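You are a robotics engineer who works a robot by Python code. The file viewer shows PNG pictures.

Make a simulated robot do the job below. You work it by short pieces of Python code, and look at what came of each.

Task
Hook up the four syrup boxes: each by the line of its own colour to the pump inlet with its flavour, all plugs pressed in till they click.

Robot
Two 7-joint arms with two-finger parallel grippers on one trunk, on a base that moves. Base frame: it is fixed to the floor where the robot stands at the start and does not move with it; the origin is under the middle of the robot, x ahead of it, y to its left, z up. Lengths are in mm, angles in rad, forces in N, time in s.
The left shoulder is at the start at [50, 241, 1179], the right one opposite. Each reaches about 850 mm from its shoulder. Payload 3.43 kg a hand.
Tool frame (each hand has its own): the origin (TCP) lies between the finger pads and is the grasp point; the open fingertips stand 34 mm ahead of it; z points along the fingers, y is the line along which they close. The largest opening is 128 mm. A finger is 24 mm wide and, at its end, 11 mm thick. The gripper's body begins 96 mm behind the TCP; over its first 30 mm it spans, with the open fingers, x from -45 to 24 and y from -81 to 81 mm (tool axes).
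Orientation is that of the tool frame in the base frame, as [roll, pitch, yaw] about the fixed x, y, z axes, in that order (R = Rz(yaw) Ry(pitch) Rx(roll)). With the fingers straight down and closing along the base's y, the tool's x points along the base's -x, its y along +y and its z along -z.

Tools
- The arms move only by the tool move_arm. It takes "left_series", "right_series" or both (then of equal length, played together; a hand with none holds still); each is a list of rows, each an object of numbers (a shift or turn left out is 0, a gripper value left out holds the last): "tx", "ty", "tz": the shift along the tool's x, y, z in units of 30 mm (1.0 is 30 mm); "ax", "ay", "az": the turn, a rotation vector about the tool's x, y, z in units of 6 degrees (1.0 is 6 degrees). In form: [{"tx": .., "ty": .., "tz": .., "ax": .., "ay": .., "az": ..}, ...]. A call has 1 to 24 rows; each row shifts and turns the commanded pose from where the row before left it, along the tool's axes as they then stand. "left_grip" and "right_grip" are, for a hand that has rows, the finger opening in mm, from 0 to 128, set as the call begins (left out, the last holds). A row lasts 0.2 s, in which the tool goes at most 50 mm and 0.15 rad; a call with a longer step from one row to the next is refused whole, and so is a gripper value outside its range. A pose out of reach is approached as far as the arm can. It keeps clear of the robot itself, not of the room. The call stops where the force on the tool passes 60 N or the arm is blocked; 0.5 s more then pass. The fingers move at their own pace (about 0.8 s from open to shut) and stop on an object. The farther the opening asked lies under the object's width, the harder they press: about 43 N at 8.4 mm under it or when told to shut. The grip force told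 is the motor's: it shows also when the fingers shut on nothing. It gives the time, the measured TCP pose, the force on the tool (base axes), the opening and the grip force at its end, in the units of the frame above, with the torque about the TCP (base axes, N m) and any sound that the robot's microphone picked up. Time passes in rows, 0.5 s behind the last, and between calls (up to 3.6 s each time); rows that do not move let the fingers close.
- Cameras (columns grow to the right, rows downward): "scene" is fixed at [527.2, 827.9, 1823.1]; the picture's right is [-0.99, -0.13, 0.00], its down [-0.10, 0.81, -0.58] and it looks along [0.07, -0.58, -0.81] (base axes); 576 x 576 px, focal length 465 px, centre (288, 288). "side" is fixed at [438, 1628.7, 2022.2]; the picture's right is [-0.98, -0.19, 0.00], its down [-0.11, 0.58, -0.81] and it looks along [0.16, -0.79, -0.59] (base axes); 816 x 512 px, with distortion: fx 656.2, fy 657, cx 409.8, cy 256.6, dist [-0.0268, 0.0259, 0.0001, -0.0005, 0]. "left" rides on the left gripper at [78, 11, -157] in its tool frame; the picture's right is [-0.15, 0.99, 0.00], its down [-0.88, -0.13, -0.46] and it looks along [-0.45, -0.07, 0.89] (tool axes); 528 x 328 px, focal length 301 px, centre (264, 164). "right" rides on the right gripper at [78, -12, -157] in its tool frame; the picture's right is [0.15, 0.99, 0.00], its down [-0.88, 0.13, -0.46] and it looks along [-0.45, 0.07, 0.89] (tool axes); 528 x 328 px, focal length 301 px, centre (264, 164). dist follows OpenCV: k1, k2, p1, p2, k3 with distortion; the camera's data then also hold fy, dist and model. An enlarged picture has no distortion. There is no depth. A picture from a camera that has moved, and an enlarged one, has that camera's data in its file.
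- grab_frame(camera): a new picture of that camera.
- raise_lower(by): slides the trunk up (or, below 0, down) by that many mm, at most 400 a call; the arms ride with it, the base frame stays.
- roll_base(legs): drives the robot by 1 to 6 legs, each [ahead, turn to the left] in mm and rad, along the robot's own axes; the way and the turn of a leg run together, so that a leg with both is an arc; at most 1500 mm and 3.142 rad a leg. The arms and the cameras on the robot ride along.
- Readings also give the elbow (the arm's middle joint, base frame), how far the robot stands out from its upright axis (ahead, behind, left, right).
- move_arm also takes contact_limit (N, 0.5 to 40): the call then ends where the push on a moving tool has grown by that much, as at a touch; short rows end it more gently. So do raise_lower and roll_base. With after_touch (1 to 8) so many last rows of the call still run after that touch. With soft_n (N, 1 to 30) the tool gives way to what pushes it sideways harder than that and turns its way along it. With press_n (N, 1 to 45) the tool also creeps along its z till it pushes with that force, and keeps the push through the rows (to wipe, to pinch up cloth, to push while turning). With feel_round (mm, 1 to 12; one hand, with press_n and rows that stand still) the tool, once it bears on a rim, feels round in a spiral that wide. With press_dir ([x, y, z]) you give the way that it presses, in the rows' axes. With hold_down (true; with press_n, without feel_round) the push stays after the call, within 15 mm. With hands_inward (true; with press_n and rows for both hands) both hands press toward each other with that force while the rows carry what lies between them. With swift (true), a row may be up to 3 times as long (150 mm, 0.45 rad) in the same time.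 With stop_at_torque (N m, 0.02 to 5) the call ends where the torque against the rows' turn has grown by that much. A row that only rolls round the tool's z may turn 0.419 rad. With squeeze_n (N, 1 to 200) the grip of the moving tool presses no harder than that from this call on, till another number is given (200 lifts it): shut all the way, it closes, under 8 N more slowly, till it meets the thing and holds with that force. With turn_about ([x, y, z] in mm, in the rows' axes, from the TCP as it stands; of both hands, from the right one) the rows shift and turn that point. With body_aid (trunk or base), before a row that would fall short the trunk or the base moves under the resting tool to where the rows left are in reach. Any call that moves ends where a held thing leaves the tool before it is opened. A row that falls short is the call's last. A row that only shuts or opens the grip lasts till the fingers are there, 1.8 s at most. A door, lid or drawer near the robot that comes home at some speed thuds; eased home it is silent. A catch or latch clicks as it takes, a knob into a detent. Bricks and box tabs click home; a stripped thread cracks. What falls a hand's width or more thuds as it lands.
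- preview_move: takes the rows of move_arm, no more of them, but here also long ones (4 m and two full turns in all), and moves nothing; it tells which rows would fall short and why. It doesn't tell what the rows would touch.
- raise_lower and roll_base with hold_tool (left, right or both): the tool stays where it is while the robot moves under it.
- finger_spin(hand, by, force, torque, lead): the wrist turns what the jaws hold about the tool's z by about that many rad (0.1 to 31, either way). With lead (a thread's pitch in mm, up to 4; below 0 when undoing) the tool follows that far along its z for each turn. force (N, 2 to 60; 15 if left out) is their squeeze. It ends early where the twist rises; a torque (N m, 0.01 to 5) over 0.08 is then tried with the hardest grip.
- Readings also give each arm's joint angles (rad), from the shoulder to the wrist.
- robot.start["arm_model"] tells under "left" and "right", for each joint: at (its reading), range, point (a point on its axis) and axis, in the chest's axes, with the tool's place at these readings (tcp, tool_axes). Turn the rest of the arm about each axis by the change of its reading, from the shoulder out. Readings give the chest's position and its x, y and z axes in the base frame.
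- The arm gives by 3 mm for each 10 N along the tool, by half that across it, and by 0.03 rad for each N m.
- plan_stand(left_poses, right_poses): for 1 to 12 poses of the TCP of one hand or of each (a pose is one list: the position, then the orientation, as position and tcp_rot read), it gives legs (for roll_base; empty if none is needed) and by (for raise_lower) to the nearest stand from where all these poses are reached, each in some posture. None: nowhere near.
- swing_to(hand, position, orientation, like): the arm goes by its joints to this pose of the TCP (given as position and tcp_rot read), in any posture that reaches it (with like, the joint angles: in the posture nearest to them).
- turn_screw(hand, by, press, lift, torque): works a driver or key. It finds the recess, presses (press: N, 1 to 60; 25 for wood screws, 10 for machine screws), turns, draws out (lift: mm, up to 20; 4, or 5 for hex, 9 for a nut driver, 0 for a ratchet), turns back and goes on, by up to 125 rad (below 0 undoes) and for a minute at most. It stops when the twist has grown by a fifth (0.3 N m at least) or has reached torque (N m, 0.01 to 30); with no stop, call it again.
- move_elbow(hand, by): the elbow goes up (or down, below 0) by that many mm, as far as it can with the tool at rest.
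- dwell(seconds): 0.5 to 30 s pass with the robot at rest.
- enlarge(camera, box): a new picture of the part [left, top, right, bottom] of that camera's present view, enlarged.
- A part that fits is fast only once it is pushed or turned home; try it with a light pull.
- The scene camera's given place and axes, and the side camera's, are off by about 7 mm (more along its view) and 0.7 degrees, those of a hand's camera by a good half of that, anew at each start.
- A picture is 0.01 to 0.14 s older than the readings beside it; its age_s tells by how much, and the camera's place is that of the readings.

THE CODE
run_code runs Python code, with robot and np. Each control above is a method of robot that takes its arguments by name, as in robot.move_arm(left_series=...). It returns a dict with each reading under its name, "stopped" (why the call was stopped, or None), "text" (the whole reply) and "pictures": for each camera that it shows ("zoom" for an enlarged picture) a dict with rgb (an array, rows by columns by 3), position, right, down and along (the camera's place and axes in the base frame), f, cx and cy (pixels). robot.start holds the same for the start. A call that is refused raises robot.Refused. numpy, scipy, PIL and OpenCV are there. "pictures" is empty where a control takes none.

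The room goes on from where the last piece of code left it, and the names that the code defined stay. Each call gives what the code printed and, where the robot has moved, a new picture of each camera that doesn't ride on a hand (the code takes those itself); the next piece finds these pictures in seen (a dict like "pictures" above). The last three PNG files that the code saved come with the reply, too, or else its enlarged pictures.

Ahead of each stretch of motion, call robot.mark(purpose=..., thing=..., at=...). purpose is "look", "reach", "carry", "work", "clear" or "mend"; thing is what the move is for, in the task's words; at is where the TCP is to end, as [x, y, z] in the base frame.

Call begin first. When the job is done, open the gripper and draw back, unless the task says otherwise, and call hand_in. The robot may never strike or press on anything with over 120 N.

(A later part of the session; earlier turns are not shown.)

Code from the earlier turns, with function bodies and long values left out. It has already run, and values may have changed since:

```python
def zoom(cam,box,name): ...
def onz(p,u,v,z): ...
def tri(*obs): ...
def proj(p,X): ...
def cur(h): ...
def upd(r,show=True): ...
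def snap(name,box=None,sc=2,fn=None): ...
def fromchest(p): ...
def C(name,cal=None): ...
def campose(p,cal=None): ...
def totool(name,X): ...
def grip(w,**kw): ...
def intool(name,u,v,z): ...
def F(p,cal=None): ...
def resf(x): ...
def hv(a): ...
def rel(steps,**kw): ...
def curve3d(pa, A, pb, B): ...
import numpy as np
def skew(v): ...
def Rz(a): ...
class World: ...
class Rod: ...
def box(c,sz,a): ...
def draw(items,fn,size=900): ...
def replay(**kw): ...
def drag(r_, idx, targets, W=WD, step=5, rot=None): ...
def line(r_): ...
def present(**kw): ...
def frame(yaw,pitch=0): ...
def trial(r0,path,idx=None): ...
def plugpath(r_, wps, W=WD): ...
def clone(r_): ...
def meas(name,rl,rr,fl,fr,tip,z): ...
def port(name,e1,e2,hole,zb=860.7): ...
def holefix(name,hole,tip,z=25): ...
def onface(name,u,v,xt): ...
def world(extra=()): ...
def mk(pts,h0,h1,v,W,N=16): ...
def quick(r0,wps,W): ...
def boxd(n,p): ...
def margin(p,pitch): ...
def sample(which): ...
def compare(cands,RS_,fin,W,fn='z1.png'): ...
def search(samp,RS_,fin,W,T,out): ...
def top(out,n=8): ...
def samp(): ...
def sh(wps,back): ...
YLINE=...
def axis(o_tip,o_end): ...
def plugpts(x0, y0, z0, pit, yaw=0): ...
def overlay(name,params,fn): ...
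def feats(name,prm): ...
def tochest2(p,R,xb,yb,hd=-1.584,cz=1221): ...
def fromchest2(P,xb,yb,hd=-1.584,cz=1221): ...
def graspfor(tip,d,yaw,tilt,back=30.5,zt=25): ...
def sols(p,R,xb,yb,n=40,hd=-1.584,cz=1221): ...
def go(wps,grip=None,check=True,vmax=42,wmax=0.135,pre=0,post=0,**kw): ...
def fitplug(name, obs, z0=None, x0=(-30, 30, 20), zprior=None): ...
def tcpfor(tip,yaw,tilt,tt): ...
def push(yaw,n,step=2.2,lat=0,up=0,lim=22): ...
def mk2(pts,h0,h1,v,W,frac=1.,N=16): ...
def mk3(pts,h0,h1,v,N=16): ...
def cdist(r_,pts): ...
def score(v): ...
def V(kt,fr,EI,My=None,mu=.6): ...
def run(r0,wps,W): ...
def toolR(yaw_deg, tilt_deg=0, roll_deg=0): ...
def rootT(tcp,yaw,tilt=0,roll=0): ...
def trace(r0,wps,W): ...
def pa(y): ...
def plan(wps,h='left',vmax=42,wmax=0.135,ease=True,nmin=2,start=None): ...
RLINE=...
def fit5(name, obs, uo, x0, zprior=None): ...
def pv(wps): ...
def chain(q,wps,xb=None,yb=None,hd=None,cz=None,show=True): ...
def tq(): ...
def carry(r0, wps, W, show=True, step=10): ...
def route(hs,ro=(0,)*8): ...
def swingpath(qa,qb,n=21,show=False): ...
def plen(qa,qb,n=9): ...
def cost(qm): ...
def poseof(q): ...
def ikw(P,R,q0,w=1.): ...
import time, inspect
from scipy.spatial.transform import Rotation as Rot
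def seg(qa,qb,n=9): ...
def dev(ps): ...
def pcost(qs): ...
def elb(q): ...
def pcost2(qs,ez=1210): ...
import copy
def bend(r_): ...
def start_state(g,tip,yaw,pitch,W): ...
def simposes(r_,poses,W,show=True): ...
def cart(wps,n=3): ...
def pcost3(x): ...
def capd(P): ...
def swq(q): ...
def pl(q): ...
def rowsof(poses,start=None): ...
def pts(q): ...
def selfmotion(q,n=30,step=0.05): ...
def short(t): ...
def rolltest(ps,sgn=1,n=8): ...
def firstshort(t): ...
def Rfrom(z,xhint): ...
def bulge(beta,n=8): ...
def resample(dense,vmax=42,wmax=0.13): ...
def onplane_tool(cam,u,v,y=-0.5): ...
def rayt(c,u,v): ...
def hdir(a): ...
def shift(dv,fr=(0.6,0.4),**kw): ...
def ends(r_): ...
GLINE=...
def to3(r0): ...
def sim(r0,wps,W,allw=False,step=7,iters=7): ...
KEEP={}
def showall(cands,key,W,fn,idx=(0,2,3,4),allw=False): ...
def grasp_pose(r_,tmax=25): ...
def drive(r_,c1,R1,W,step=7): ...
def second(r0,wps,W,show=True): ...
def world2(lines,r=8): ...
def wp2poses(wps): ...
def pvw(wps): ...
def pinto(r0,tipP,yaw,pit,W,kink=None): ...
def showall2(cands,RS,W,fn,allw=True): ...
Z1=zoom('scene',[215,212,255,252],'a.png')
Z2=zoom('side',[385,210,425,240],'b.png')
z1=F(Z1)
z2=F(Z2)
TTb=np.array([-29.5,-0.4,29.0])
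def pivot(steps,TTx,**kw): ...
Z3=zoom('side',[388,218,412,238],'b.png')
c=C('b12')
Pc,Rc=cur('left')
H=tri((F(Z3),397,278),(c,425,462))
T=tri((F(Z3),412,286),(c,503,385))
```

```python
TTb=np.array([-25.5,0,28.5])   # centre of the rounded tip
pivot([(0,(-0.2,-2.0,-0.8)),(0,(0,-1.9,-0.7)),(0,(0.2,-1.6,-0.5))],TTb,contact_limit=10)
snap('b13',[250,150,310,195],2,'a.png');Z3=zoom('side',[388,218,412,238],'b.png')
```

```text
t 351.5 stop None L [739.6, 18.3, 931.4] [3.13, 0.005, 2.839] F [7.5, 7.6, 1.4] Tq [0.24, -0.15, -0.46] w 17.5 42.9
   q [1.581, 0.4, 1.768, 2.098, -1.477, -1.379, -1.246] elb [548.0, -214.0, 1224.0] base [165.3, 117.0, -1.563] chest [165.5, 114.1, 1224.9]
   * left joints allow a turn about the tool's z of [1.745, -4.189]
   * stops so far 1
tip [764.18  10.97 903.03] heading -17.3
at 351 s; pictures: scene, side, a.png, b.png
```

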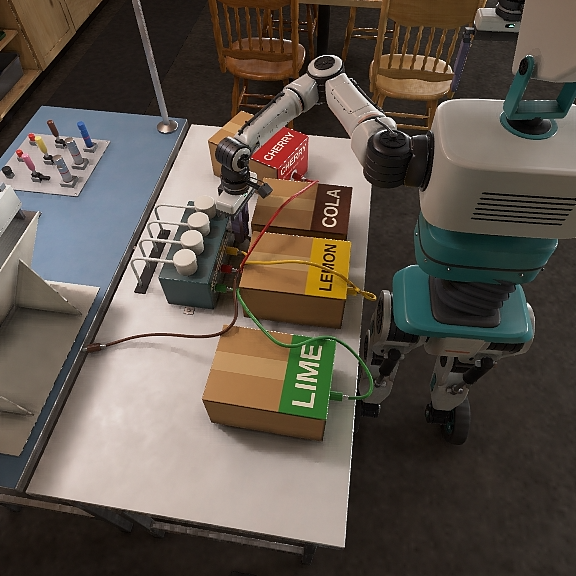

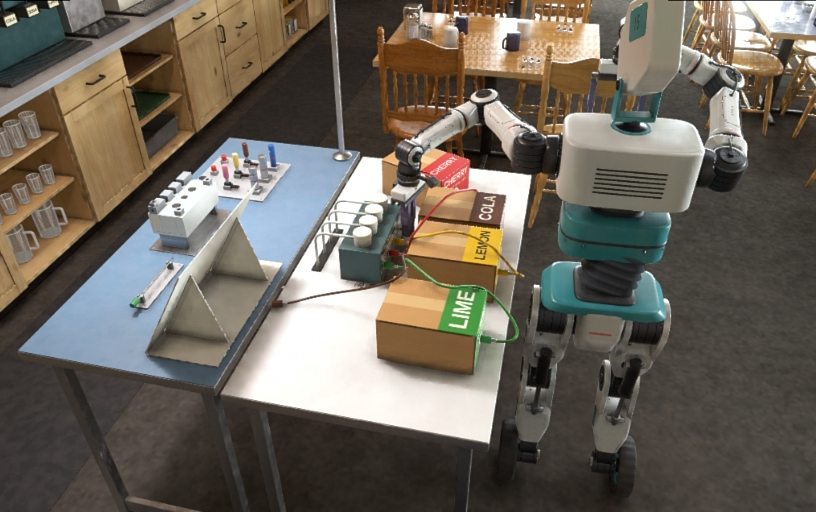

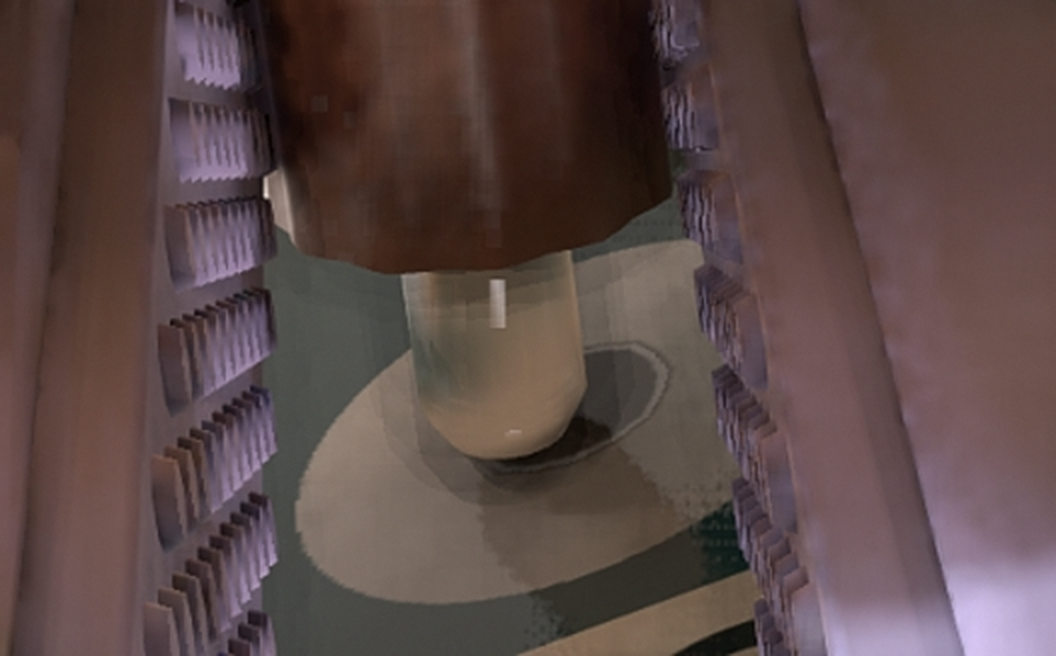

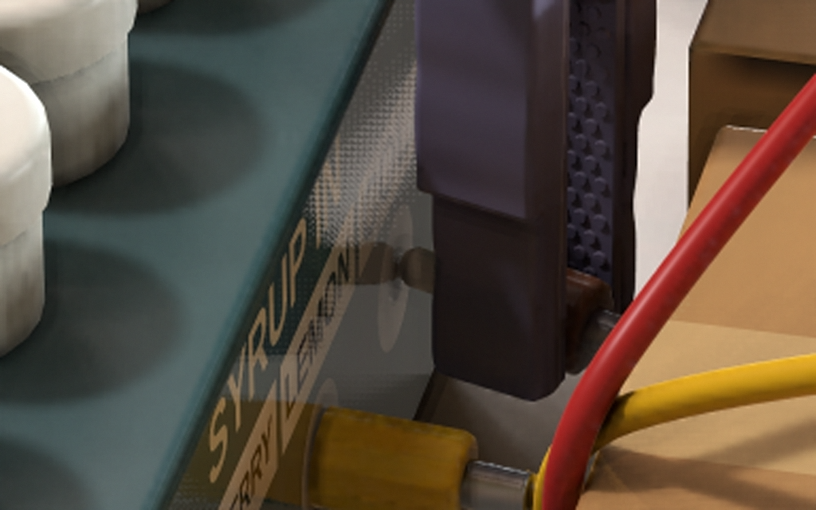

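```python
c=C('b13');Pc,Rc=cur('left')
H=tri((F(Z3),397,278),(c,567,408));T=tri((F(Z3),420,270),(c,503,385));print(H,T,T[0]-H[0],Rc.T@(T[0]-Pc))
```

```text
(array([768.79,  12.29, 902.63]), [0.3, 0.3]) (array([765.03,  10.42, 904.04]), [0.1, 0.1]) [-3.77 -1.88  1.41] [-26.48  -0.27  27.49]
at 351 s; pictures: none, as the robot has not moved
```

```python
TTb=np.array([-26,0,28.0])
pivot([(0,(0.2,1.5,-0.8)),(1.5,(1.6,0.2,0)),(1.7,(2.0,-0.1,0)),(1.8,(2.0,-0.2,0))],TTb,contact_limit=12)
snap('b14',[250,150,310,195],2,'a.png');Z3=zoom('side',[388,218,412,238],'b.png')
```

```text
t 352.6 stop None L [743.5, 18.3, 930.7] [3.125, -0.001, 2.937] F [3.0, 8.1, -1.6] Tq [0.26, 0.01, -0.3] w 17.5 42.9
   q [1.58, 0.408, 1.772, 2.075, -1.485, -1.374, -1.136] elb [550.1, -209.1, 1221.9] base [165.3, 117.1, -1.563] chest [165.2, 114.4, 1224.9]
   * left joints allow a turn about the tool's z of [1.92, -4.014]
   * stops so far 1
tip [769.02  13.48 902.68] heading -11.7
at 353 s; pictures: scene, side, a.png, b.png
```

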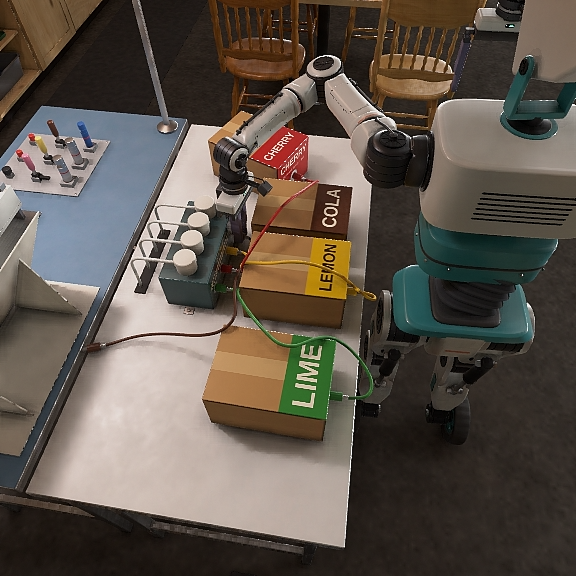

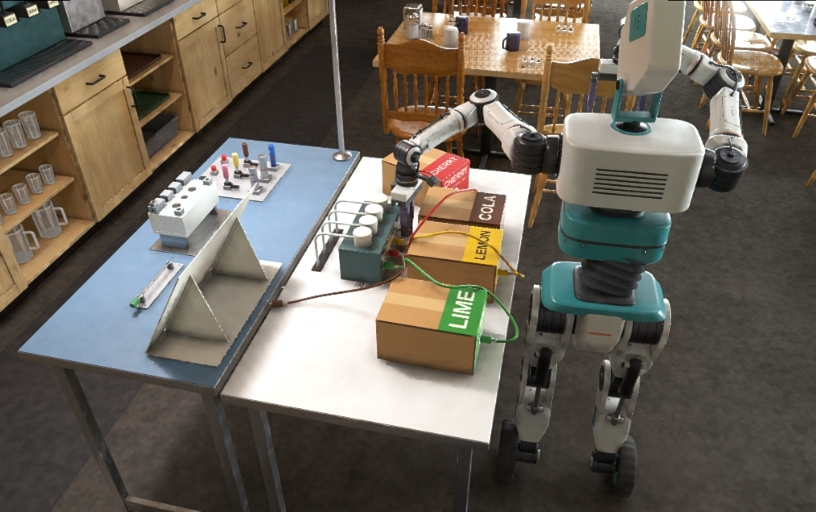

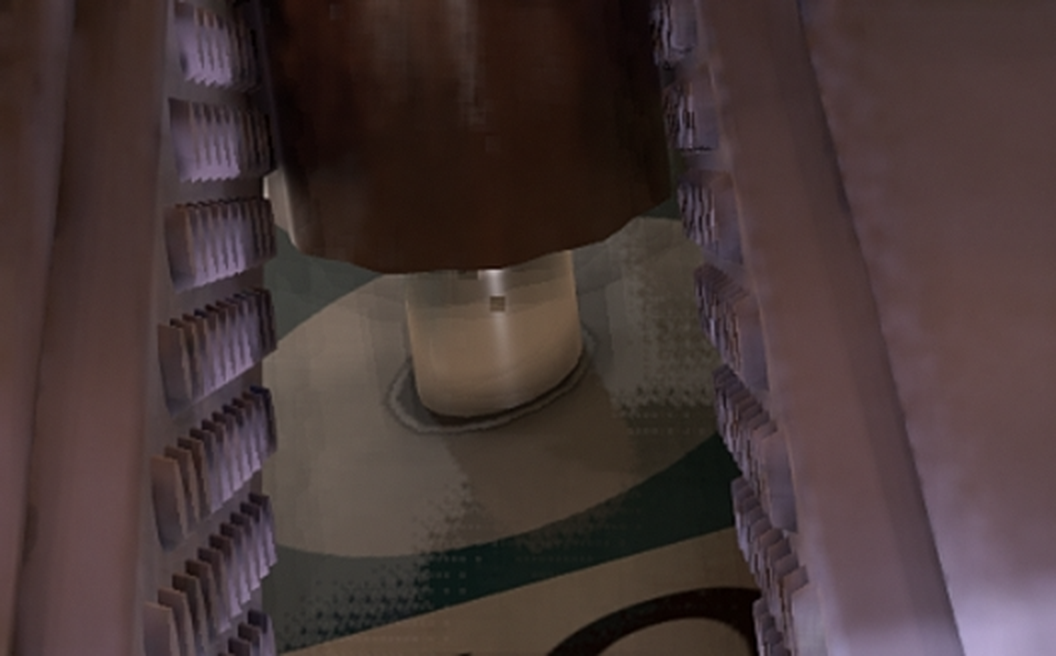

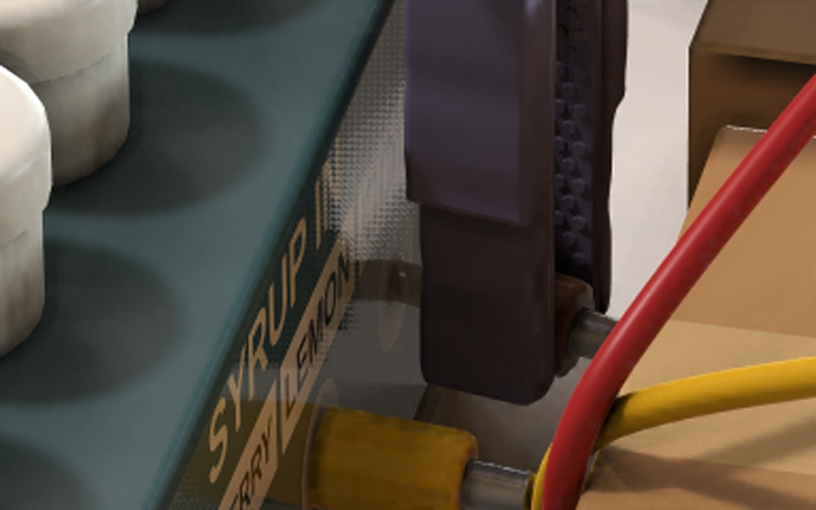

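```python
pivot([(3.0,(1.3,-0.4,0)),(3.1,(1.5,-0.3,0)),(3.1,(1.7,-0.2,0))]+[(0,(2.2,-0.1,0))]*6,TTb,contact_limit=22)
snap('b15',[215,120,335,210],2,'a.png');Z3=zoom('side',[388,218,412,238],'b.png')
```

```text
t 354.6 stop None L [753.2, 13.3, 931.0] [3.13, -0.02, 3.104] F [-9.5, 9.0, 0.8] Tq [0.22, 0.37, -0.1] w 17.5 42.9
   q [1.583, 0.436, 1.768, 2.011, -1.517, -1.386, -0.927] elb [556.3, -208.1, 1224.3] base [165.3, 117.0, -1.563] chest [164.8, 112.1, 1224.6]
   * left joints allow a turn about the tool's z of [2.094, -3.84]
   * heard snap
   * stops so far 1
tip [778.63  12.67 902.49] heading -2.2
at 355 s; pictures: scene, side, a.png, b.png
```

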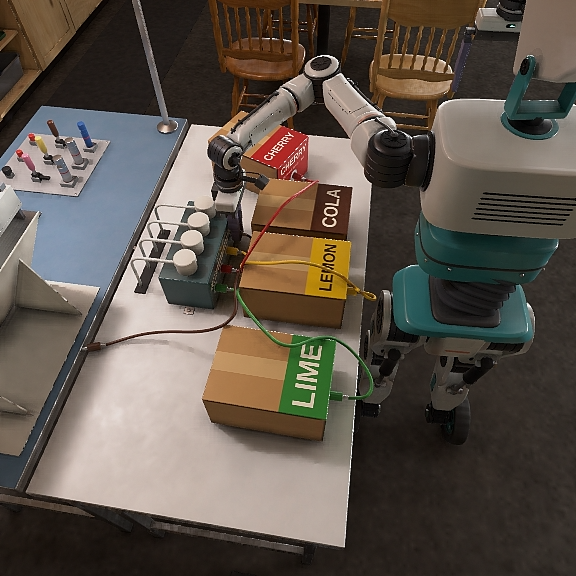

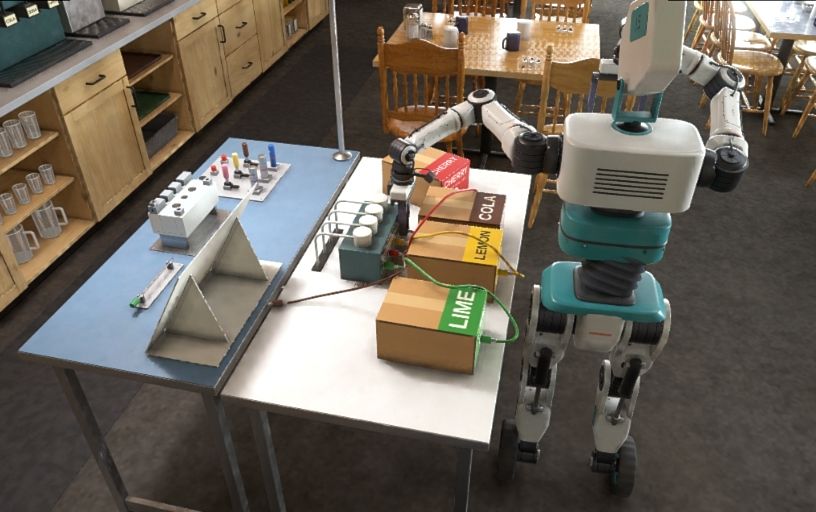

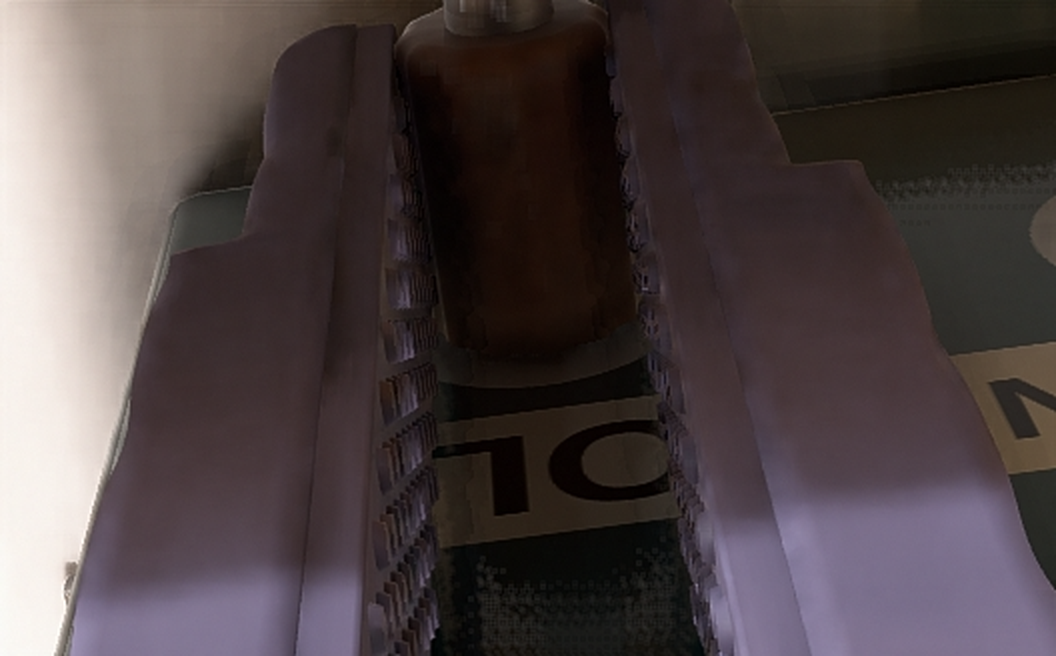

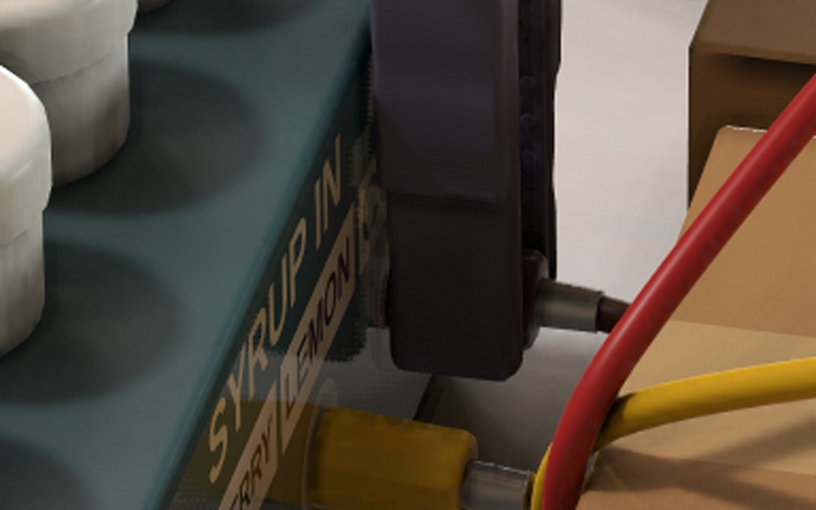

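```python
shift(-hdir(-2.4)*14+[0,2.5,0],fr=(0.25,0.25,0.25,0.25,0,0))
Z3=zoom('side',[388,218,412,238],'b.png')
Z1=zoom('scene',[65,260,265,400],'a.png');Z2=zoom('side',[250,230,430,330],'c.png')
```

```text
t 355.9 stop None L [752.6, 14.3, 929.7] [3.134, 0.015, 3.096] F [15.5, 5.0, 0.1] Tq [0.12, -0.27, -0.19] w 17.5 43.0
   q [1.587, 0.415, 1.77, 2.058, -1.477, -1.368, -0.967] elb [551.2, -209.7, 1224.4] base [165.5, 117.0, -1.563] chest [166.9, 112.3, 1223.9]
   * left_mean force [14.41, 3.49, 0.73]
   * right_mean force [0.49, 0.32, -0.32]
   * left joints allow a turn about the tool's z of [2.094, -3.84]
   * stops so far 1
at 356 s; pictures: scene, side, b.png, a.png, c.png
```

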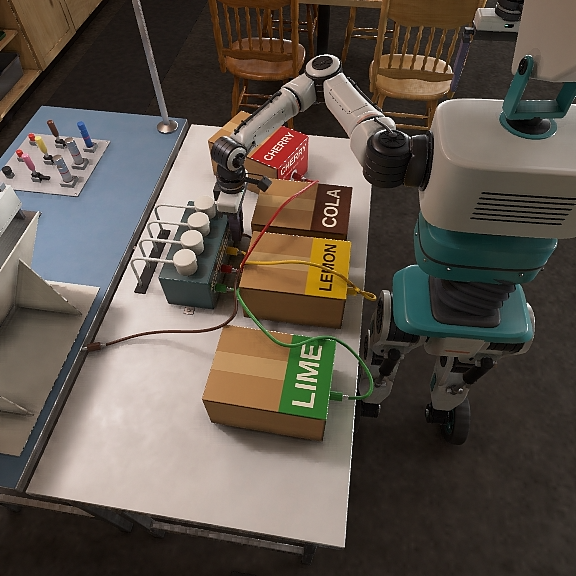

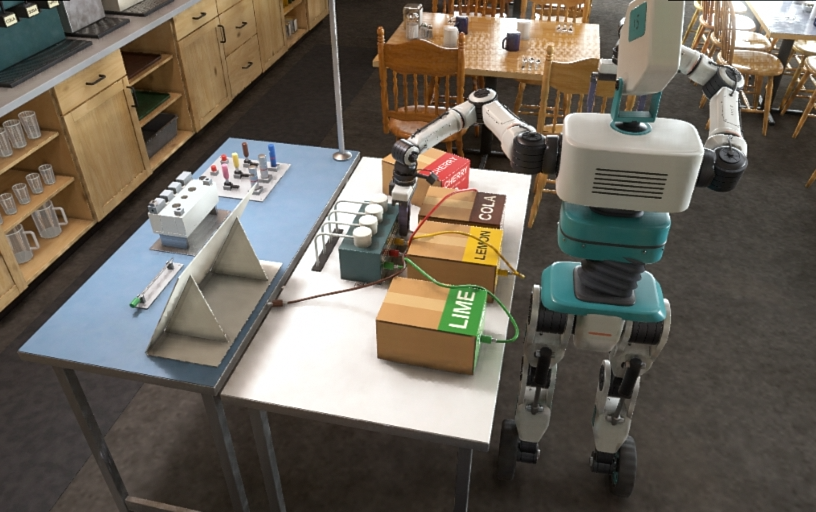

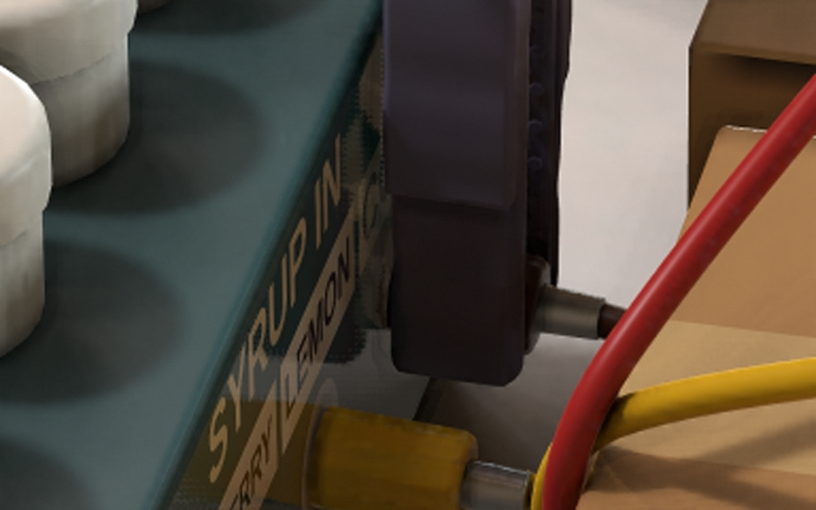

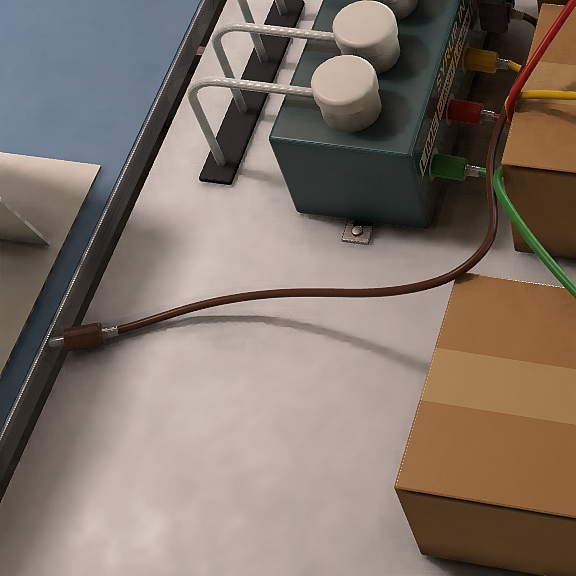

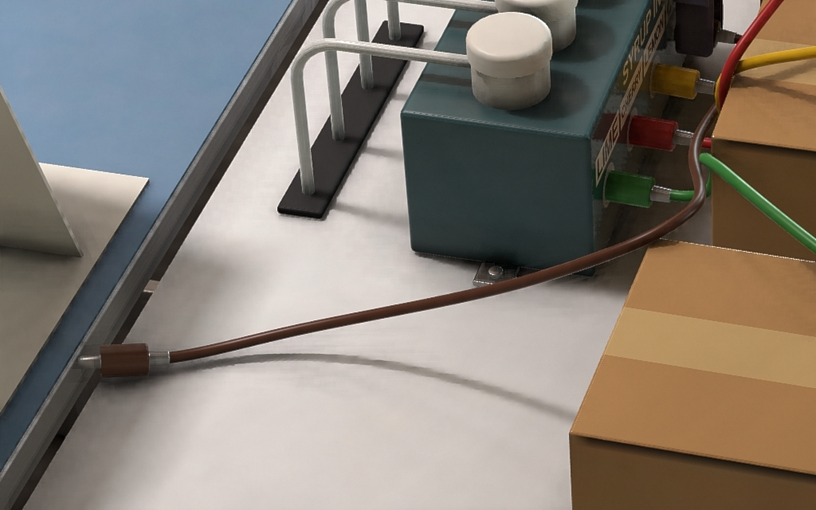

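```python
ptsA=[(50,343),(118,330),(290,293),(455,275),(492,225),(489,170),(503,118)]
ptsB=[(80,360),(170,357),(405,309),(650,237),(697,195),(697,145),(715,108)]
for a,s in zip(ptsA,ptsB): print(tri((F(Z1),*a),(F(Z2),*s)))
print(curve3d(F(Z1),np.array([(118,330),(200,306),(290,293),(380,291),(440,281),(478,255),(492,225),(490,175),(500,125)],float),F(Z2),np.array([(170,357),(280,335),(405,309),(520,282),(600,256),(660,231),(692,205),(699,185),(695,150),(713,112)],float)).round())
Z3=zoom('side',[258,288,298,316],'b.png');Z4=zoom('scene',[72,330,112,370],'a.png')
```

```text
(array([1053.78,  381.13,  872.28]), [0.8, 0.8])
(array([1006.87,  359.72,  864.71]), [0.2, 0.2])
(array([867.6 , 326.21, 895.82]), [2.1, 2.1])
(array([714.73, 351.3 , 993.34]), [0.3, 0.3])
(array([697.3 , 302.66, 988.87]), [0.6, 0.6])
(array([708.56, 250.82, 985.52]), [0.4, 0.4])
(array([711.14, 183.61, 964.59]), [0.9, 0.9])
[[1007.  360.  865.    0.]
 [ 945.  333.  870.    0.]
 [ 863.  330.  902.    0.]
 [ 776.  350.  957.    0.]
 [ 725.  356.  991.    0.]
 [ 679.  394. 1094.    0.]
 [ 694.  312. 1003.    1.]
 [ 706.  261.  993.    0.]
 [ 755.   53.  781.    0.]]
at 356 s; pictures: b.png, a.png
```

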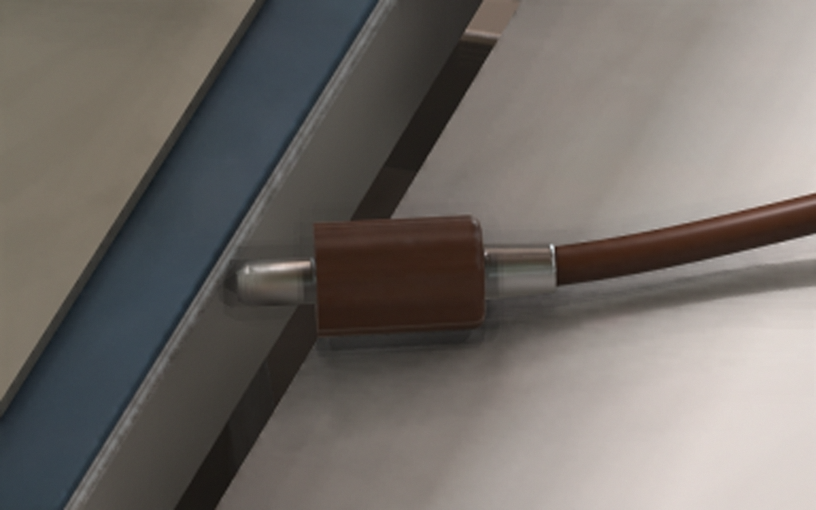

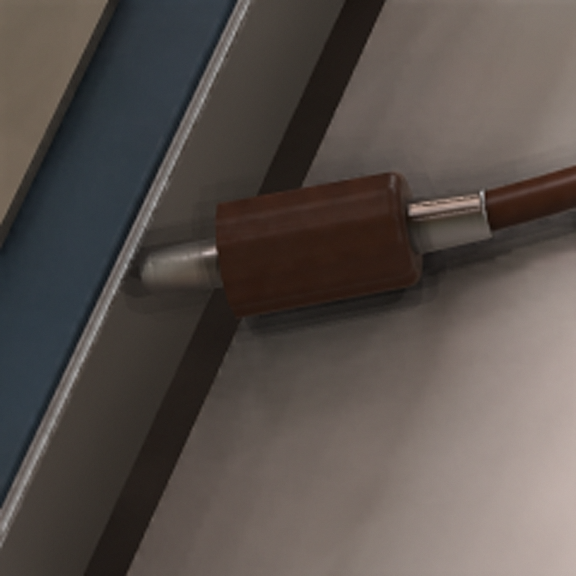

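```python
tip2=tri((F(Z3),238,284),(F(Z4),142,270));end2=tri((F(Z3),555,265),(F(Z4),487,214));print(tip2,end2)
d2=tip2[0]-end2[0];print(np.linalg.norm(d2),np.degrees(np.arctan2(d2[1],d2[0])),np.degrees(np.arcsin(d2[2]/np.linalg.norm(d2))))
print(curve3d(F(Z4),np.array([(245,0),(190,122),(135,243),(60,405)],float),F(Z3),np.array([(372,0),(290,122),(215,272),(130,405),(62,510)],float)).round())
d2/=np.linalg.norm(d2)
Wb3=world2([YLINE,RLINE,GLINE])
NOW=[]
t0=time.time()
for i in range(4):
    r_=copy.deepcopy(KEEP[('h1',i)])
    x1,R1=rootT(np.array([750.5,13,929.]),-2.4);r_.move(Wb3,x1,R1,step=2,iters=7)
    X,R,P=r_.fk(r_.Q);d0=R[-1][:,0];y0=np.degrees(np.arctan2(d0[1],d0[0]))
    for tp,yy,pp in [((880,640,900),(y0+24)/2+10,-10),((1000,500,885),40,-5),((1053,381,872),24,5)]:
        r_=start_state(r_,np.array(tp,float),yy,pp,Wb3)
    r_.settle(Wb3,5);NOW.append(r_);print(np.round(r_.P()[7::8]).astype(int).tolist())
print(time.time()-t0)
```

```text
(array([1056.96,  378.47,  867.91]), [0.1, 0.1]) (array([1006.86,  360.7 ,  865.27]), [0.3, 0.3])
53.22292329450672 19.528891457202285 2.8429967387442114
[[1109.  281.  780.    3.]
 [1085.  329.  823.    4.]
 [1064.  371.  863.    5.]
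 [1038.  422.  909.    5.]]
[[708, 52, 914], [706, 95, 927], [712, 136, 940], [716, 178, 955], [712, 218, 971], [702, 257, 990], [695, 295, 1011], [710, 332, 1025], [748, 346, 1015], [786, 346, 993], [820, 340, 966], [853, 333, 937], [887, 328, 909], [924, 331, 886], [965, 342, 872], [1005, 360, 870]]
[[707, 53, 911], [701, 95, 921], [706, 136, 936], [717, 174, 956], [728, 209, 980], [739, 239, 1011], [755, 260, 1046], [788, 259, 1071], [821, 244, 1051], [844, 241, 1013], [863, 249, 974], [881, 267, 938], [902, 291, 908], [930, 318, 886], [964, 342, 873], [1005, 359, 871]]
[[708, 53, 913], [705, 95, 925], [711, 137, 938], [716, 178, 953], [713, 218, 971], [704, 257, 991], [696, 295, 1010], [707, 335, 1017], [741, 351, 1000], [777, 350, 974], [811, 343, 947], [846, 335, 921], [883, 330, 897], [923, 331, 879], [965, 341, 870], [1005, 360, 870]]
[[710, 53, 915], [706, 95, 928], [712, 137, 941], [717, 178, 955], [713, 219, 972], [703, 257, 991], [695, 296, 1011], [708, 335, 1020], [743, 349, 1005], [780, 348, 980], [814, 341, 953], [848, 333, 926], [884, 329, 901], [924, 330, 882], [965, 341, 871], [1005, 360, 870]]
19.714585781097412
at 356 s; pictures: none, as the robot has not moved
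```

```python
Pg2,Rg2=graspfor(np.array([1055.5,378.5,872.]),np.array([np.cos(.35),np.sin(.35),.08]),20,12);print(Pg2)
def second2(r0,wps,W,show=True):
    r_=copy.deepcopy(r0)
    w=[(Pg2,20,12)]+wps
    simposes(r_,[(Pg2,toolR(20,12))]+cart(w,1),W,show);return r_
last=[((425,-22,960),0,7),((438,-22,931),-2.4,7)]
K={'K1':[((990,365,1020),25,12),((850,380,1200),60,15),((650,250,1260),110,15),((480,60,1220),110,10),((420,-50,1100),60,7),((422,-35,1000),20,7)]+last,
   'K2':[((990,365,1020),20,12),((800,300,1250),20,15),((560,100,1280),20,15),((430,-30,1140),10,10),((420,-30,1020),5,7)]+last}
t0=time.time();items=[]
for (nm,wp),col in zip(K.items(),['red','blue']):
    for i in (0,2,3):
        print(nm,i);r_=second2(NOW[i],wp,Wb3);items.append((r_.P(),col))
draw(items,'z1.png');print(time.time()-t0)
```

```text
[1021.96  366.26  894.01]
K1 0
[ 990  365 1020] F1.0 Mtool [-18  -6  -8] bend57@7 mid [[717, 178, 954], [656, 317, 1031], [810, 344, 1034]]
[ 850  380 1200] F1.1 Mtool [-17   0 -21] bend53@7 mid [[720, 177, 954], [631, 312, 989], [697, 319, 1128]]
[ 650  250 1260] F0.8 Mtool [-55  40 -14] bend50@7 mid [[721, 180, 941], [618, 281, 1004], [614, 162, 1116]]
[ 480   60 1220] F2.5 Mtool [-171  245   34] bend69@15 mid [[719, 181, 938], [613, 257, 1011], [523, 135, 1081]]
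[ 420  -50 1100] F53.2 Mtool [-151  701 -304] bend158@15 mid [[715, 184, 939], [611, 242, 1030], [511, 107, 1058]]
[ 422  -35 1000] F40.7 Mtool [ 471  479 -234] bend149@15 mid [[714, 184, 942], [611, 242, 1033], [513, 111, 1020]]
[425 -22 960] F30.5 Mtool [-396 -473 -191] bend112@15 mid [[714, 183, 943], [611, 242, 1033], [507, 114, 1021]]
[438 -22 931] F30.3 Mtool [-725 -720 -449] bend98@15 mid [[714, 183, 944], [611, 241, 1035], [507, 116, 1010]]
K1 2
[ 990  365 1020] F1.1 Mtool [-10  15  -2] bend63@7 mid [[717, 178, 954], [652, 317, 1025], [807, 345, 1007]]
[ 850  380 1200] F0.7 Mtool [ 8  4 13] bend62@7 mid [[717, 177, 953], [634, 303, 1014], [722, 256, 1135]]
[ 650  250 1260] F0.4 Mtool [-26  52   0] bend64@7 mid [[717, 178, 947], [631, 293, 1016], [648, 158, 1102]]
[ 480   60 1220] F0.8 Mtool [-44 132  93] bend55@7 mid [[717, 177, 949], [621, 242, 1050], [585, 78, 1077]]
[ 420  -50 1100] F3.6 Mtool [-19 303 133] bend97@15 mid [[719, 179, 946], [609, 171, 1035], [522, 23, 1010]]
[ 422  -35 1000] F6.9 Mtool [-50 172 163] bend122@15 mid [[720, 178, 946], [607, 178, 1033], [521, 30, 1010]]
[425 -22 960] F14.1 Mtool [ -94 -193    2] bend78@15 mid [[723, 177, 951], [630, 150, 1058], [484, 74, 1028]]
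[438 -22 931] F1.3 Mtool [ -82 -233 -142] bend66@15 mid [[727, 175, 956], [601, 204, 1043], [484, 88, 994]]
K1 3
[ 990  365 1020] F1.1 Mtool [-16  11   0] bend63@7 mid [[717, 178, 955], [652, 318, 1025], [808, 343, 1012]]
[ 850  380 1200] F1.1 Mtool [-21   9  -2] bend62@7 mid [[724, 177, 962], [631, 312, 981], [706, 311, 1116]]
[ 650  250 1260] F0.7 Mtool [-64  48   3] bend60@7 mid [[722, 180, 946], [625, 294, 1007], [629, 166, 1109]]
[ 480   60 1220] F2.3 Mtool [-178  190   30] bend70@15 mid [[720, 182, 939], [616, 267, 1013], [532, 135, 1082]]
[ 420  -50 1100] F55.1 Mtool [ 19 406 217] bend164@15 mid [[716, 185, 938], [617, 242, 1036], [519, 104, 1059]]
[ 422  -35 1000] F29.6 Mtool [  38  -68 -380] bend147@15 mid [[716, 185, 940], [619, 240, 1041], [514, 109, 1020]]
[425 -22 960] F22.2 Mtool [  64 -209 -322] bend129@15 mid [[716, 184, 941], [620, 238, 1043], [514, 109, 1016]]
[438 -22 931] F31.3 Mtool [  76 -158 -277] bend119@15 mid [[715, 184, 942], [621, 236, 1045], [511, 113, 1009]]
K2 0
[ 990  365 1020] F1.0 Mtool [-20  -6  -7] bend56@7 mid [[717, 178, 954], [655, 316, 1031], [808, 350, 1034]]
[ 800  300 1250] F0.8 Mtool [ -1  41 -47] bend49@7 mid [[721, 176, 955], [632, 313, 976], [656, 337, 1126]]
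[ 560  100 1280] F1.1 Mtool [ -1 165 -76] bend53@15 mid [[718, 180, 941], [636, 292, 1029], [549, 184, 1127]]
[ 430  -30 1140] F16.0 Mtool [ 274  437 -346] bend115@15 mid [[715, 183, 937], [625, 234, 1039], [518, 103, 1069]]
[ 420  -30 1020] F22.1 Mtool [ 419  351 -462] bend124@15 mid [[715, 183, 938], [627, 230, 1043], [517, 102, 1015]]
[425 -22 960] F27.0 Mtool [ 638  167 -546] bend121@15 mid [[715, 183, 938], [628, 227, 1043], [513, 106, 1005]]
[438 -22 931] F29.5 Mtool [ 815  149 -666] bend113@15 mid [[715, 183, 938], [628, 223, 1043], [512, 103, 1003]]
K2 2
[ 990  365 1020] F1.1 Mtool [-11  19  -3] bend62@7 mid [[717, 178, 954], [652, 317, 1026], [804, 353, 1003]]
[ 800  300 1250] F0.6 Mtool [-2 23  4] bend57@7 mid [[719, 175, 959], [640, 321, 980], [642, 285, 1137]]
[ 560  100 1280] F1.3 Mtool [-22 175 -76] bend52@15 mid [[716, 179, 945], [648, 293, 1042], [549, 175, 1120]]
[ 430  -30 1140] F7.5 Mtool [ -27  238 -383] bend99@15 mid [[716, 181, 941], [629, 223, 1043], [507, 101, 1064]]
[ 420  -30 1020] F7.4 Mtool [ -36   -5 -446] bend98@15 mid [[715, 182, 942], [631, 218, 1043], [502, 105, 1014]]
[425 -22 960] F8.3 Mtool [ -34 -190 -440] bend92@15 mid [[715, 182, 942], [632, 215, 1043], [503, 107, 1002]]
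[438 -22 931] F10.5 Mtool [ -40 -310 -483] bend89@15 mid [[715, 182, 942], [632, 214, 1043], [504, 104, 1002]]
K2 3
[ 990  365 1020] F1.1 Mtool [-17  11   0] bend62@7 mid [[717, 178, 955], [651, 317, 1025], [805, 350, 1011]]
[ 800  300 1250] F0.7 Mtool [ -5  48 -31] bend58@7 mid [[725, 177, 963], [630, 310, 969], [660, 327, 1119]]
[ 560  100 1280] F1.1 Mtool [-32 148 -79] bend66@15 mid [[717, 180, 944], [654, 306, 1036], [570, 195, 1132]]
[ 430  -30 1140] F5.9 Mtool [  53  181 -151] bend126@15 mid [[716, 184, 938], [627, 230, 1042], [523, 95, 1069]]
[ 420  -30 1020] F7.2 Mtool [ 109   97 -167] bend139@15 mid [[715, 184, 938], [629, 227, 1044], [521, 96, 1014]]
[425 -22 960] F10.6 Mtool [ 162  -50 -185] bend133@15 mid [[715, 184, 938], [630, 224, 1043], [518, 95, 1016]]
[438 -22 931] F18.3 Mtool [ 179 -177 -258] bend118@15 mid [[715, 184, 939], [629, 219, 1043], [514, 94, 1014]]
86.26571106910706
at 356 s; pictures: z1.png
```

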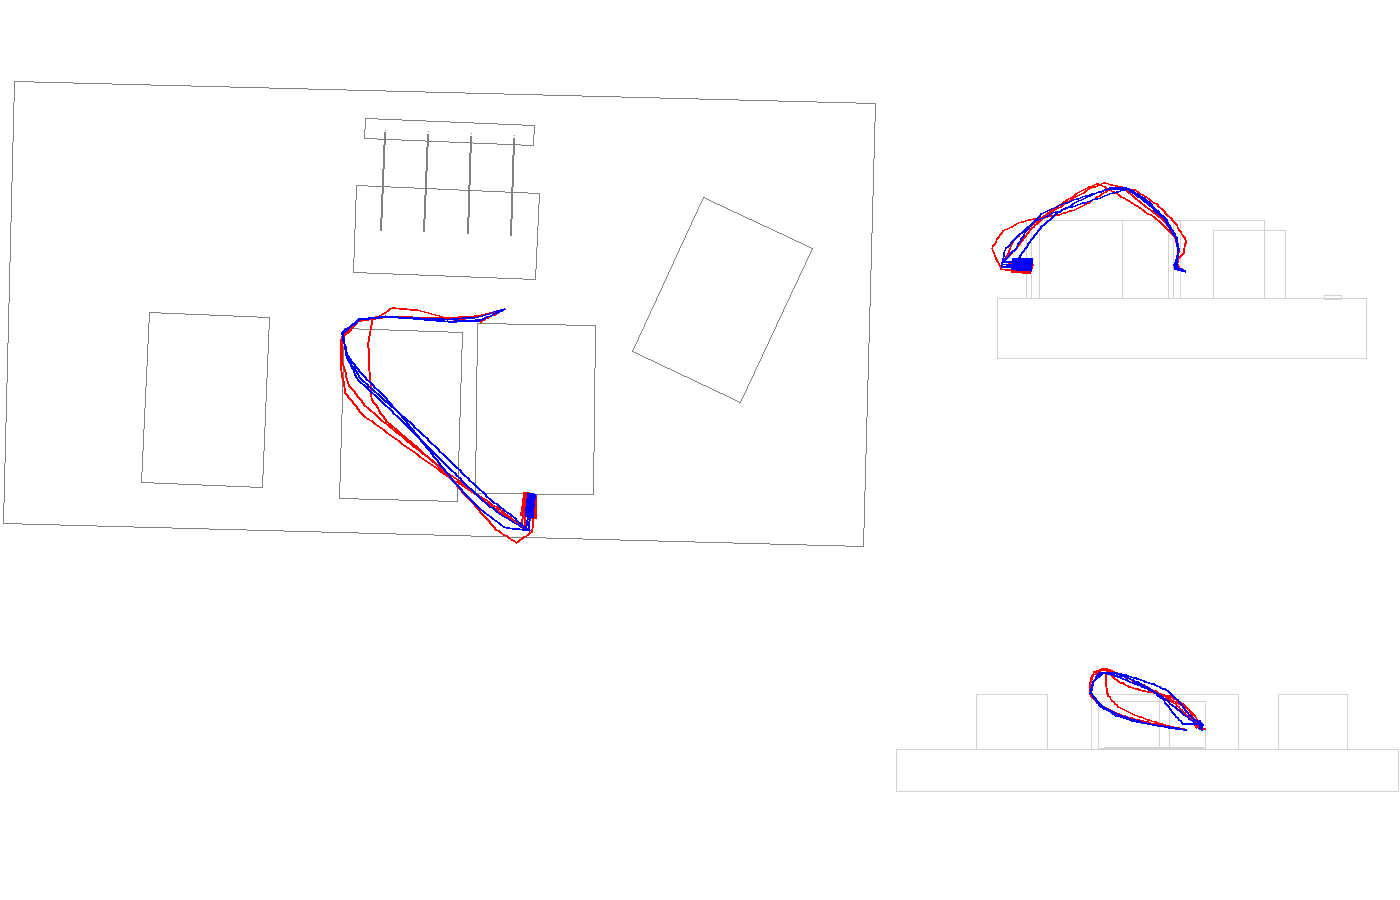

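```python
K={'K4':[((1020,330,1030),20,20),((980,200,1200),25,30),((820,40,1320),60,30),((600,-60,1300),120,20),((440,-60,1170),100,10),((420,-50,1060),55,7),((422,-35,1000),20,7)]+last,
   'K5':[((1020,330,1030),15,20),((980,180,1200),-10,30),((820,-30,1280),-60,30),((600,-130,1250),-110,20),((440,-70,1150),-100,10),((420,-25,1060),-55,7),((422,-20,1000),-20,7)]+last}
t0=time.time();items=[]
for (nm,wp),col in zip(K.items(),['red','blue']):
    for i in (0,2,3):
        print(nm,i);r_=second2(NOW[i],wp,Wb3);items.append((r_.P(),col))
draw(items,'z1.png');print(time.time()-t0)
```

```text
K4 0
[1020  330 1030] F0.8 Mtool [-24  -3  -9] bend58@7 mid [[717, 178, 954], [677, 324, 1033], [839, 321, 1021]]
[ 980  200 1200] F0.5 Mtool [-36  24 -47] bend57@7 mid [[716, 178, 952], [693, 319, 1042], [821, 238, 1111]]
[ 820   40 1320] F0.7 Mtool [-40 101 -79] bend45@7 mid [[717, 177, 949], [665, 226, 1096], [717, 84, 1177]]
[ 600  -60 1300] F0.5 Mtool [-52  67  24] bend39@7 mid [[698, 132, 1001], [599, 29, 1050], [643, -113, 1124]]
[ 440  -60 1170] F0.8 Mtool [-57  49  22] bend48@4 mid [[688, 116, 1025], [586, 24, 1003], [516, -127, 1023]]
[ 420  -50 1060] F1.9 Mtool [-112    9   49] bend49@4 mid [[689, 114, 1031], [601, 10, 1005], [500, -130, 989]]
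[ 422  -35 1000] F1.9 Mtool [-161   54  129] bend52@14 mid [[689, 113, 1036], [606, 3, 1011], [493, -123, 981]]
[425 -22 960] F4.4 Mtool [-231  108  249] bend72@15 mid [[689, 113, 1037], [605, 2, 1013], [491, -117, 976]]
[438 -22 931] F4.9 Mtool [-324  122  249] bend77@15 mid [[689, 112, 1038], [604, 1, 1014], [491, -115, 972]]
K4 2
[1020  330 1030] F0.7 Mtool [-11  11  -5] bend64@7 mid [[717, 178, 954], [676, 327, 1026], [838, 322, 998]]
[ 980  200 1200] F0.4 Mtool [-16  27 -37] bend63@7 mid [[716, 177, 953], [695, 320, 1041], [823, 229, 1103]]
[ 820   40 1320] F0.8 Mtool [-30 110 -72] bend53@7 mid [[718, 173, 957], [704, 240, 1106], [731, 82, 1168]]
[ 600  -60 1300] F0.6 Mtool [-28 124  54] bend52@7 mid [[704, 152, 984], [611, 115, 1097], [656, -42, 1126]]
[ 440  -60 1170] F0.7 Mtool [-30 107 126] bend50@7 mid [[708, 147, 990], [588, 118, 1062], [569, -47, 1055]]
[ 420  -50 1060] F1.5 Mtool [-34 134 172] bend71@15 mid [[708, 144, 993], [583, 116, 1053], [542, -38, 994]]
[ 422  -35 1000] F1.5 Mtool [-25   1 218] bend72@15 mid [[703, 129, 1007], [587, 69, 1016], [531, -85, 1000]]
[425 -22 960] F1.5 Mtool [-22 -54 175] bend64@15 mid [[694, 122, 1021], [604, 32, 1002], [494, -92, 1004]]
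[438 -22 931] F9.9 Mtool [ -64 -152    3] bend57@7 mid [[688, 122, 1023], [573, 76, 1137], [445, 43, 1039]]
K4 3
[1020  330 1030] F0.7 Mtool [-18   9  -4] bend64@7 mid [[717, 178, 955], [676, 328, 1027], [838, 320, 1003]]
[ 980  200 1200] F0.5 Mtool [-34  34 -43] bend63@7 mid [[716, 178, 954], [697, 324, 1038], [827, 237, 1100]]
[ 820   40 1320] F0.9 Mtool [-48 115 -79] bend51@7 mid [[718, 177, 951], [676, 236, 1099], [726, 89, 1173]]
[ 600  -60 1300] F1.2 Mtool [-123  146   21] bend58@15 mid [[721, 169, 964], [618, 154, 1066], [615, -8, 1128]]
[ 440  -60 1170] F1.4 Mtool [-136  141   42] bend79@15 mid [[728, 167, 974], [604, 163, 1024], [513, 17, 1045]]
[ 420  -50 1060] F1.1 Mtool [-32 133 -16] bend117@15 mid [[725, 165, 974], [598, 191, 1034], [501, 52, 1006]]
[ 422  -35 1000] F2.8 Mtool [55 95 10] bend136@15 mid [[721, 165, 972], [599, 191, 1051], [502, 53, 1026]]
[425 -22 960] F3.0 Mtool [ 79 115  31] bend162@15 mid [[722, 165, 973], [598, 187, 1047], [497, 51, 1032]]
[438 -22 931] F4.1 Mtool [106 107  31] bend152@15 mid [[722, 165, 975], [597, 185, 1045], [494, 51, 1033]]
K5 0
[1020  330 1030] F0.8 Mtool [-25  -3  -6] bend58@7 mid [[717, 178, 954], [676, 324, 1032], [837, 327, 1021]]
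[ 980  180 1200] F0.4 Mtool [-25  23 -27] bend55@7 mid [[716, 178, 952], [694, 324, 1037], [832, 263, 1105]]
[ 820  -30 1280] F0.8 Mtool [ -4  47 -46] bend51@7 mid [[717, 173, 958], [767, 272, 1083], [801, 126, 1160]]
[ 600 -130 1250] F1.0 Mtool [ 26  39 -35] bend53@7 mid [[700, 155, 983], [729, 184, 1142], [693, 25, 1167]]
[ 440  -70 1150] F1.2 Mtool [  14   30 -116] bend57@7 mid [[701, 155, 984], [693, 164, 1146], [582, 48, 1117]]
[ 420  -25 1060] F1.3 Mtool [  12   17 -193] bend58@7 mid [[703, 156, 982], [662, 150, 1135], [535, 82, 1058]]
[ 422  -20 1000] F1.7 Mtool [  47   39 -218] bend63@15 mid [[708, 157, 980], [621, 142, 1109], [503, 85, 1006]]
[425 -22 960] F2.8 Mtool [  92   72 -252] bend79@15 mid [[712, 157, 979], [604, 142, 1089], [495, 77, 977]]
[438 -22 931] F2.1 Mtool [ 107   90 -213] bend71@15 mid [[716, 156, 977], [599, 129, 1069], [499, 73, 945]]
K5 2
[1020  330 1030] F0.7 Mtool [-11  12  -3] bend63@7 mid [[717, 178, 953], [675, 327, 1025], [837, 328, 997]]
[ 980  180 1200] F0.4 Mtool [-10  26 -14] bend61@7 mid [[716, 177, 954], [695, 325, 1034], [831, 253, 1098]]
[ 820  -30 1280] F0.8 Mtool [ -8  45 -30] bend57@7 mid [[715, 172, 962], [782, 273, 1077], [793, 123, 1158]]
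[ 600 -130 1250] F0.9 Mtool [  5  34 -13] bend56@7 mid [[701, 157, 985], [729, 193, 1144], [679, 34, 1171]]
[ 440  -70 1150] F0.9 Mtool [ -5  21 -80] bend59@7 mid [[701, 156, 987], [690, 180, 1147], [566, 68, 1123]]
[ 420  -25 1060] F1.0 Mtool [ -13   -4 -156] bend58@7 mid [[702, 156, 986], [652, 175, 1138], [512, 107, 1070]]
[ 422  -20 1000] F1.5 Mtool [ -14  -39 -203] bend54@15 mid [[705, 157, 985], [621, 157, 1118], [483, 102, 1031]]
[425 -22 960] F1.9 Mtool [ -11  -87 -222] bend64@15 mid [[707, 156, 985], [610, 138, 1103], [475, 87, 1010]]
[438 -22 931] F1.1 Mtool [  -7  -98 -209] bend61@15 mid [[706, 156, 985], [611, 127, 1099], [482, 81, 995]]
K5 3
[1020  330 1030] F0.7 Mtool [-18   9  -1] bend63@7 mid [[717, 178, 955], [674, 327, 1027], [837, 326, 1002]]
[ 980  180 1200] F0.5 Mtool [-21  32 -19] bend61@7 mid [[716, 178, 955], [698, 328, 1032], [836, 257, 1093]]
[ 820  -30 1280] F0.9 Mtool [ -9  53 -40] bend57@7 mid [[716, 172, 963], [779, 272, 1081], [802, 121, 1153]]
[ 600 -130 1250] F1.1 Mtool [ 12  36 -26] bend63@7 mid [[699, 148, 1001], [720, 188, 1157], [688, 28, 1169]]
[ 440  -70 1150] F1.3 Mtool [  -2   19 -111] bend69@7 mid [[698, 145, 1007], [680, 173, 1163], [578, 55, 1125]]
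[ 420  -25 1060] F1.6 Mtool [  -2  -12 -190] bend73@7 mid [[699, 143, 1008], [649, 163, 1156], [536, 85, 1074]]
[ 422  -20 1000] F1.7 Mtool [  30  -10 -189] bend82@15 mid [[700, 144, 1007], [622, 138, 1143], [519, 78, 1033]]
[425 -22 960] F1.5 Mtool [  43    6 -169] bend100@15 mid [[701, 144, 1005], [604, 125, 1128], [511, 70, 1005]]
[438 -22 931] F2.1 Mtool [  82    7 -148] bend97@15 mid [[702, 144, 1003], [603, 116, 1122], [512, 71, 993]]
79.20946979522705
at 356 s; pictures: z1.png
```

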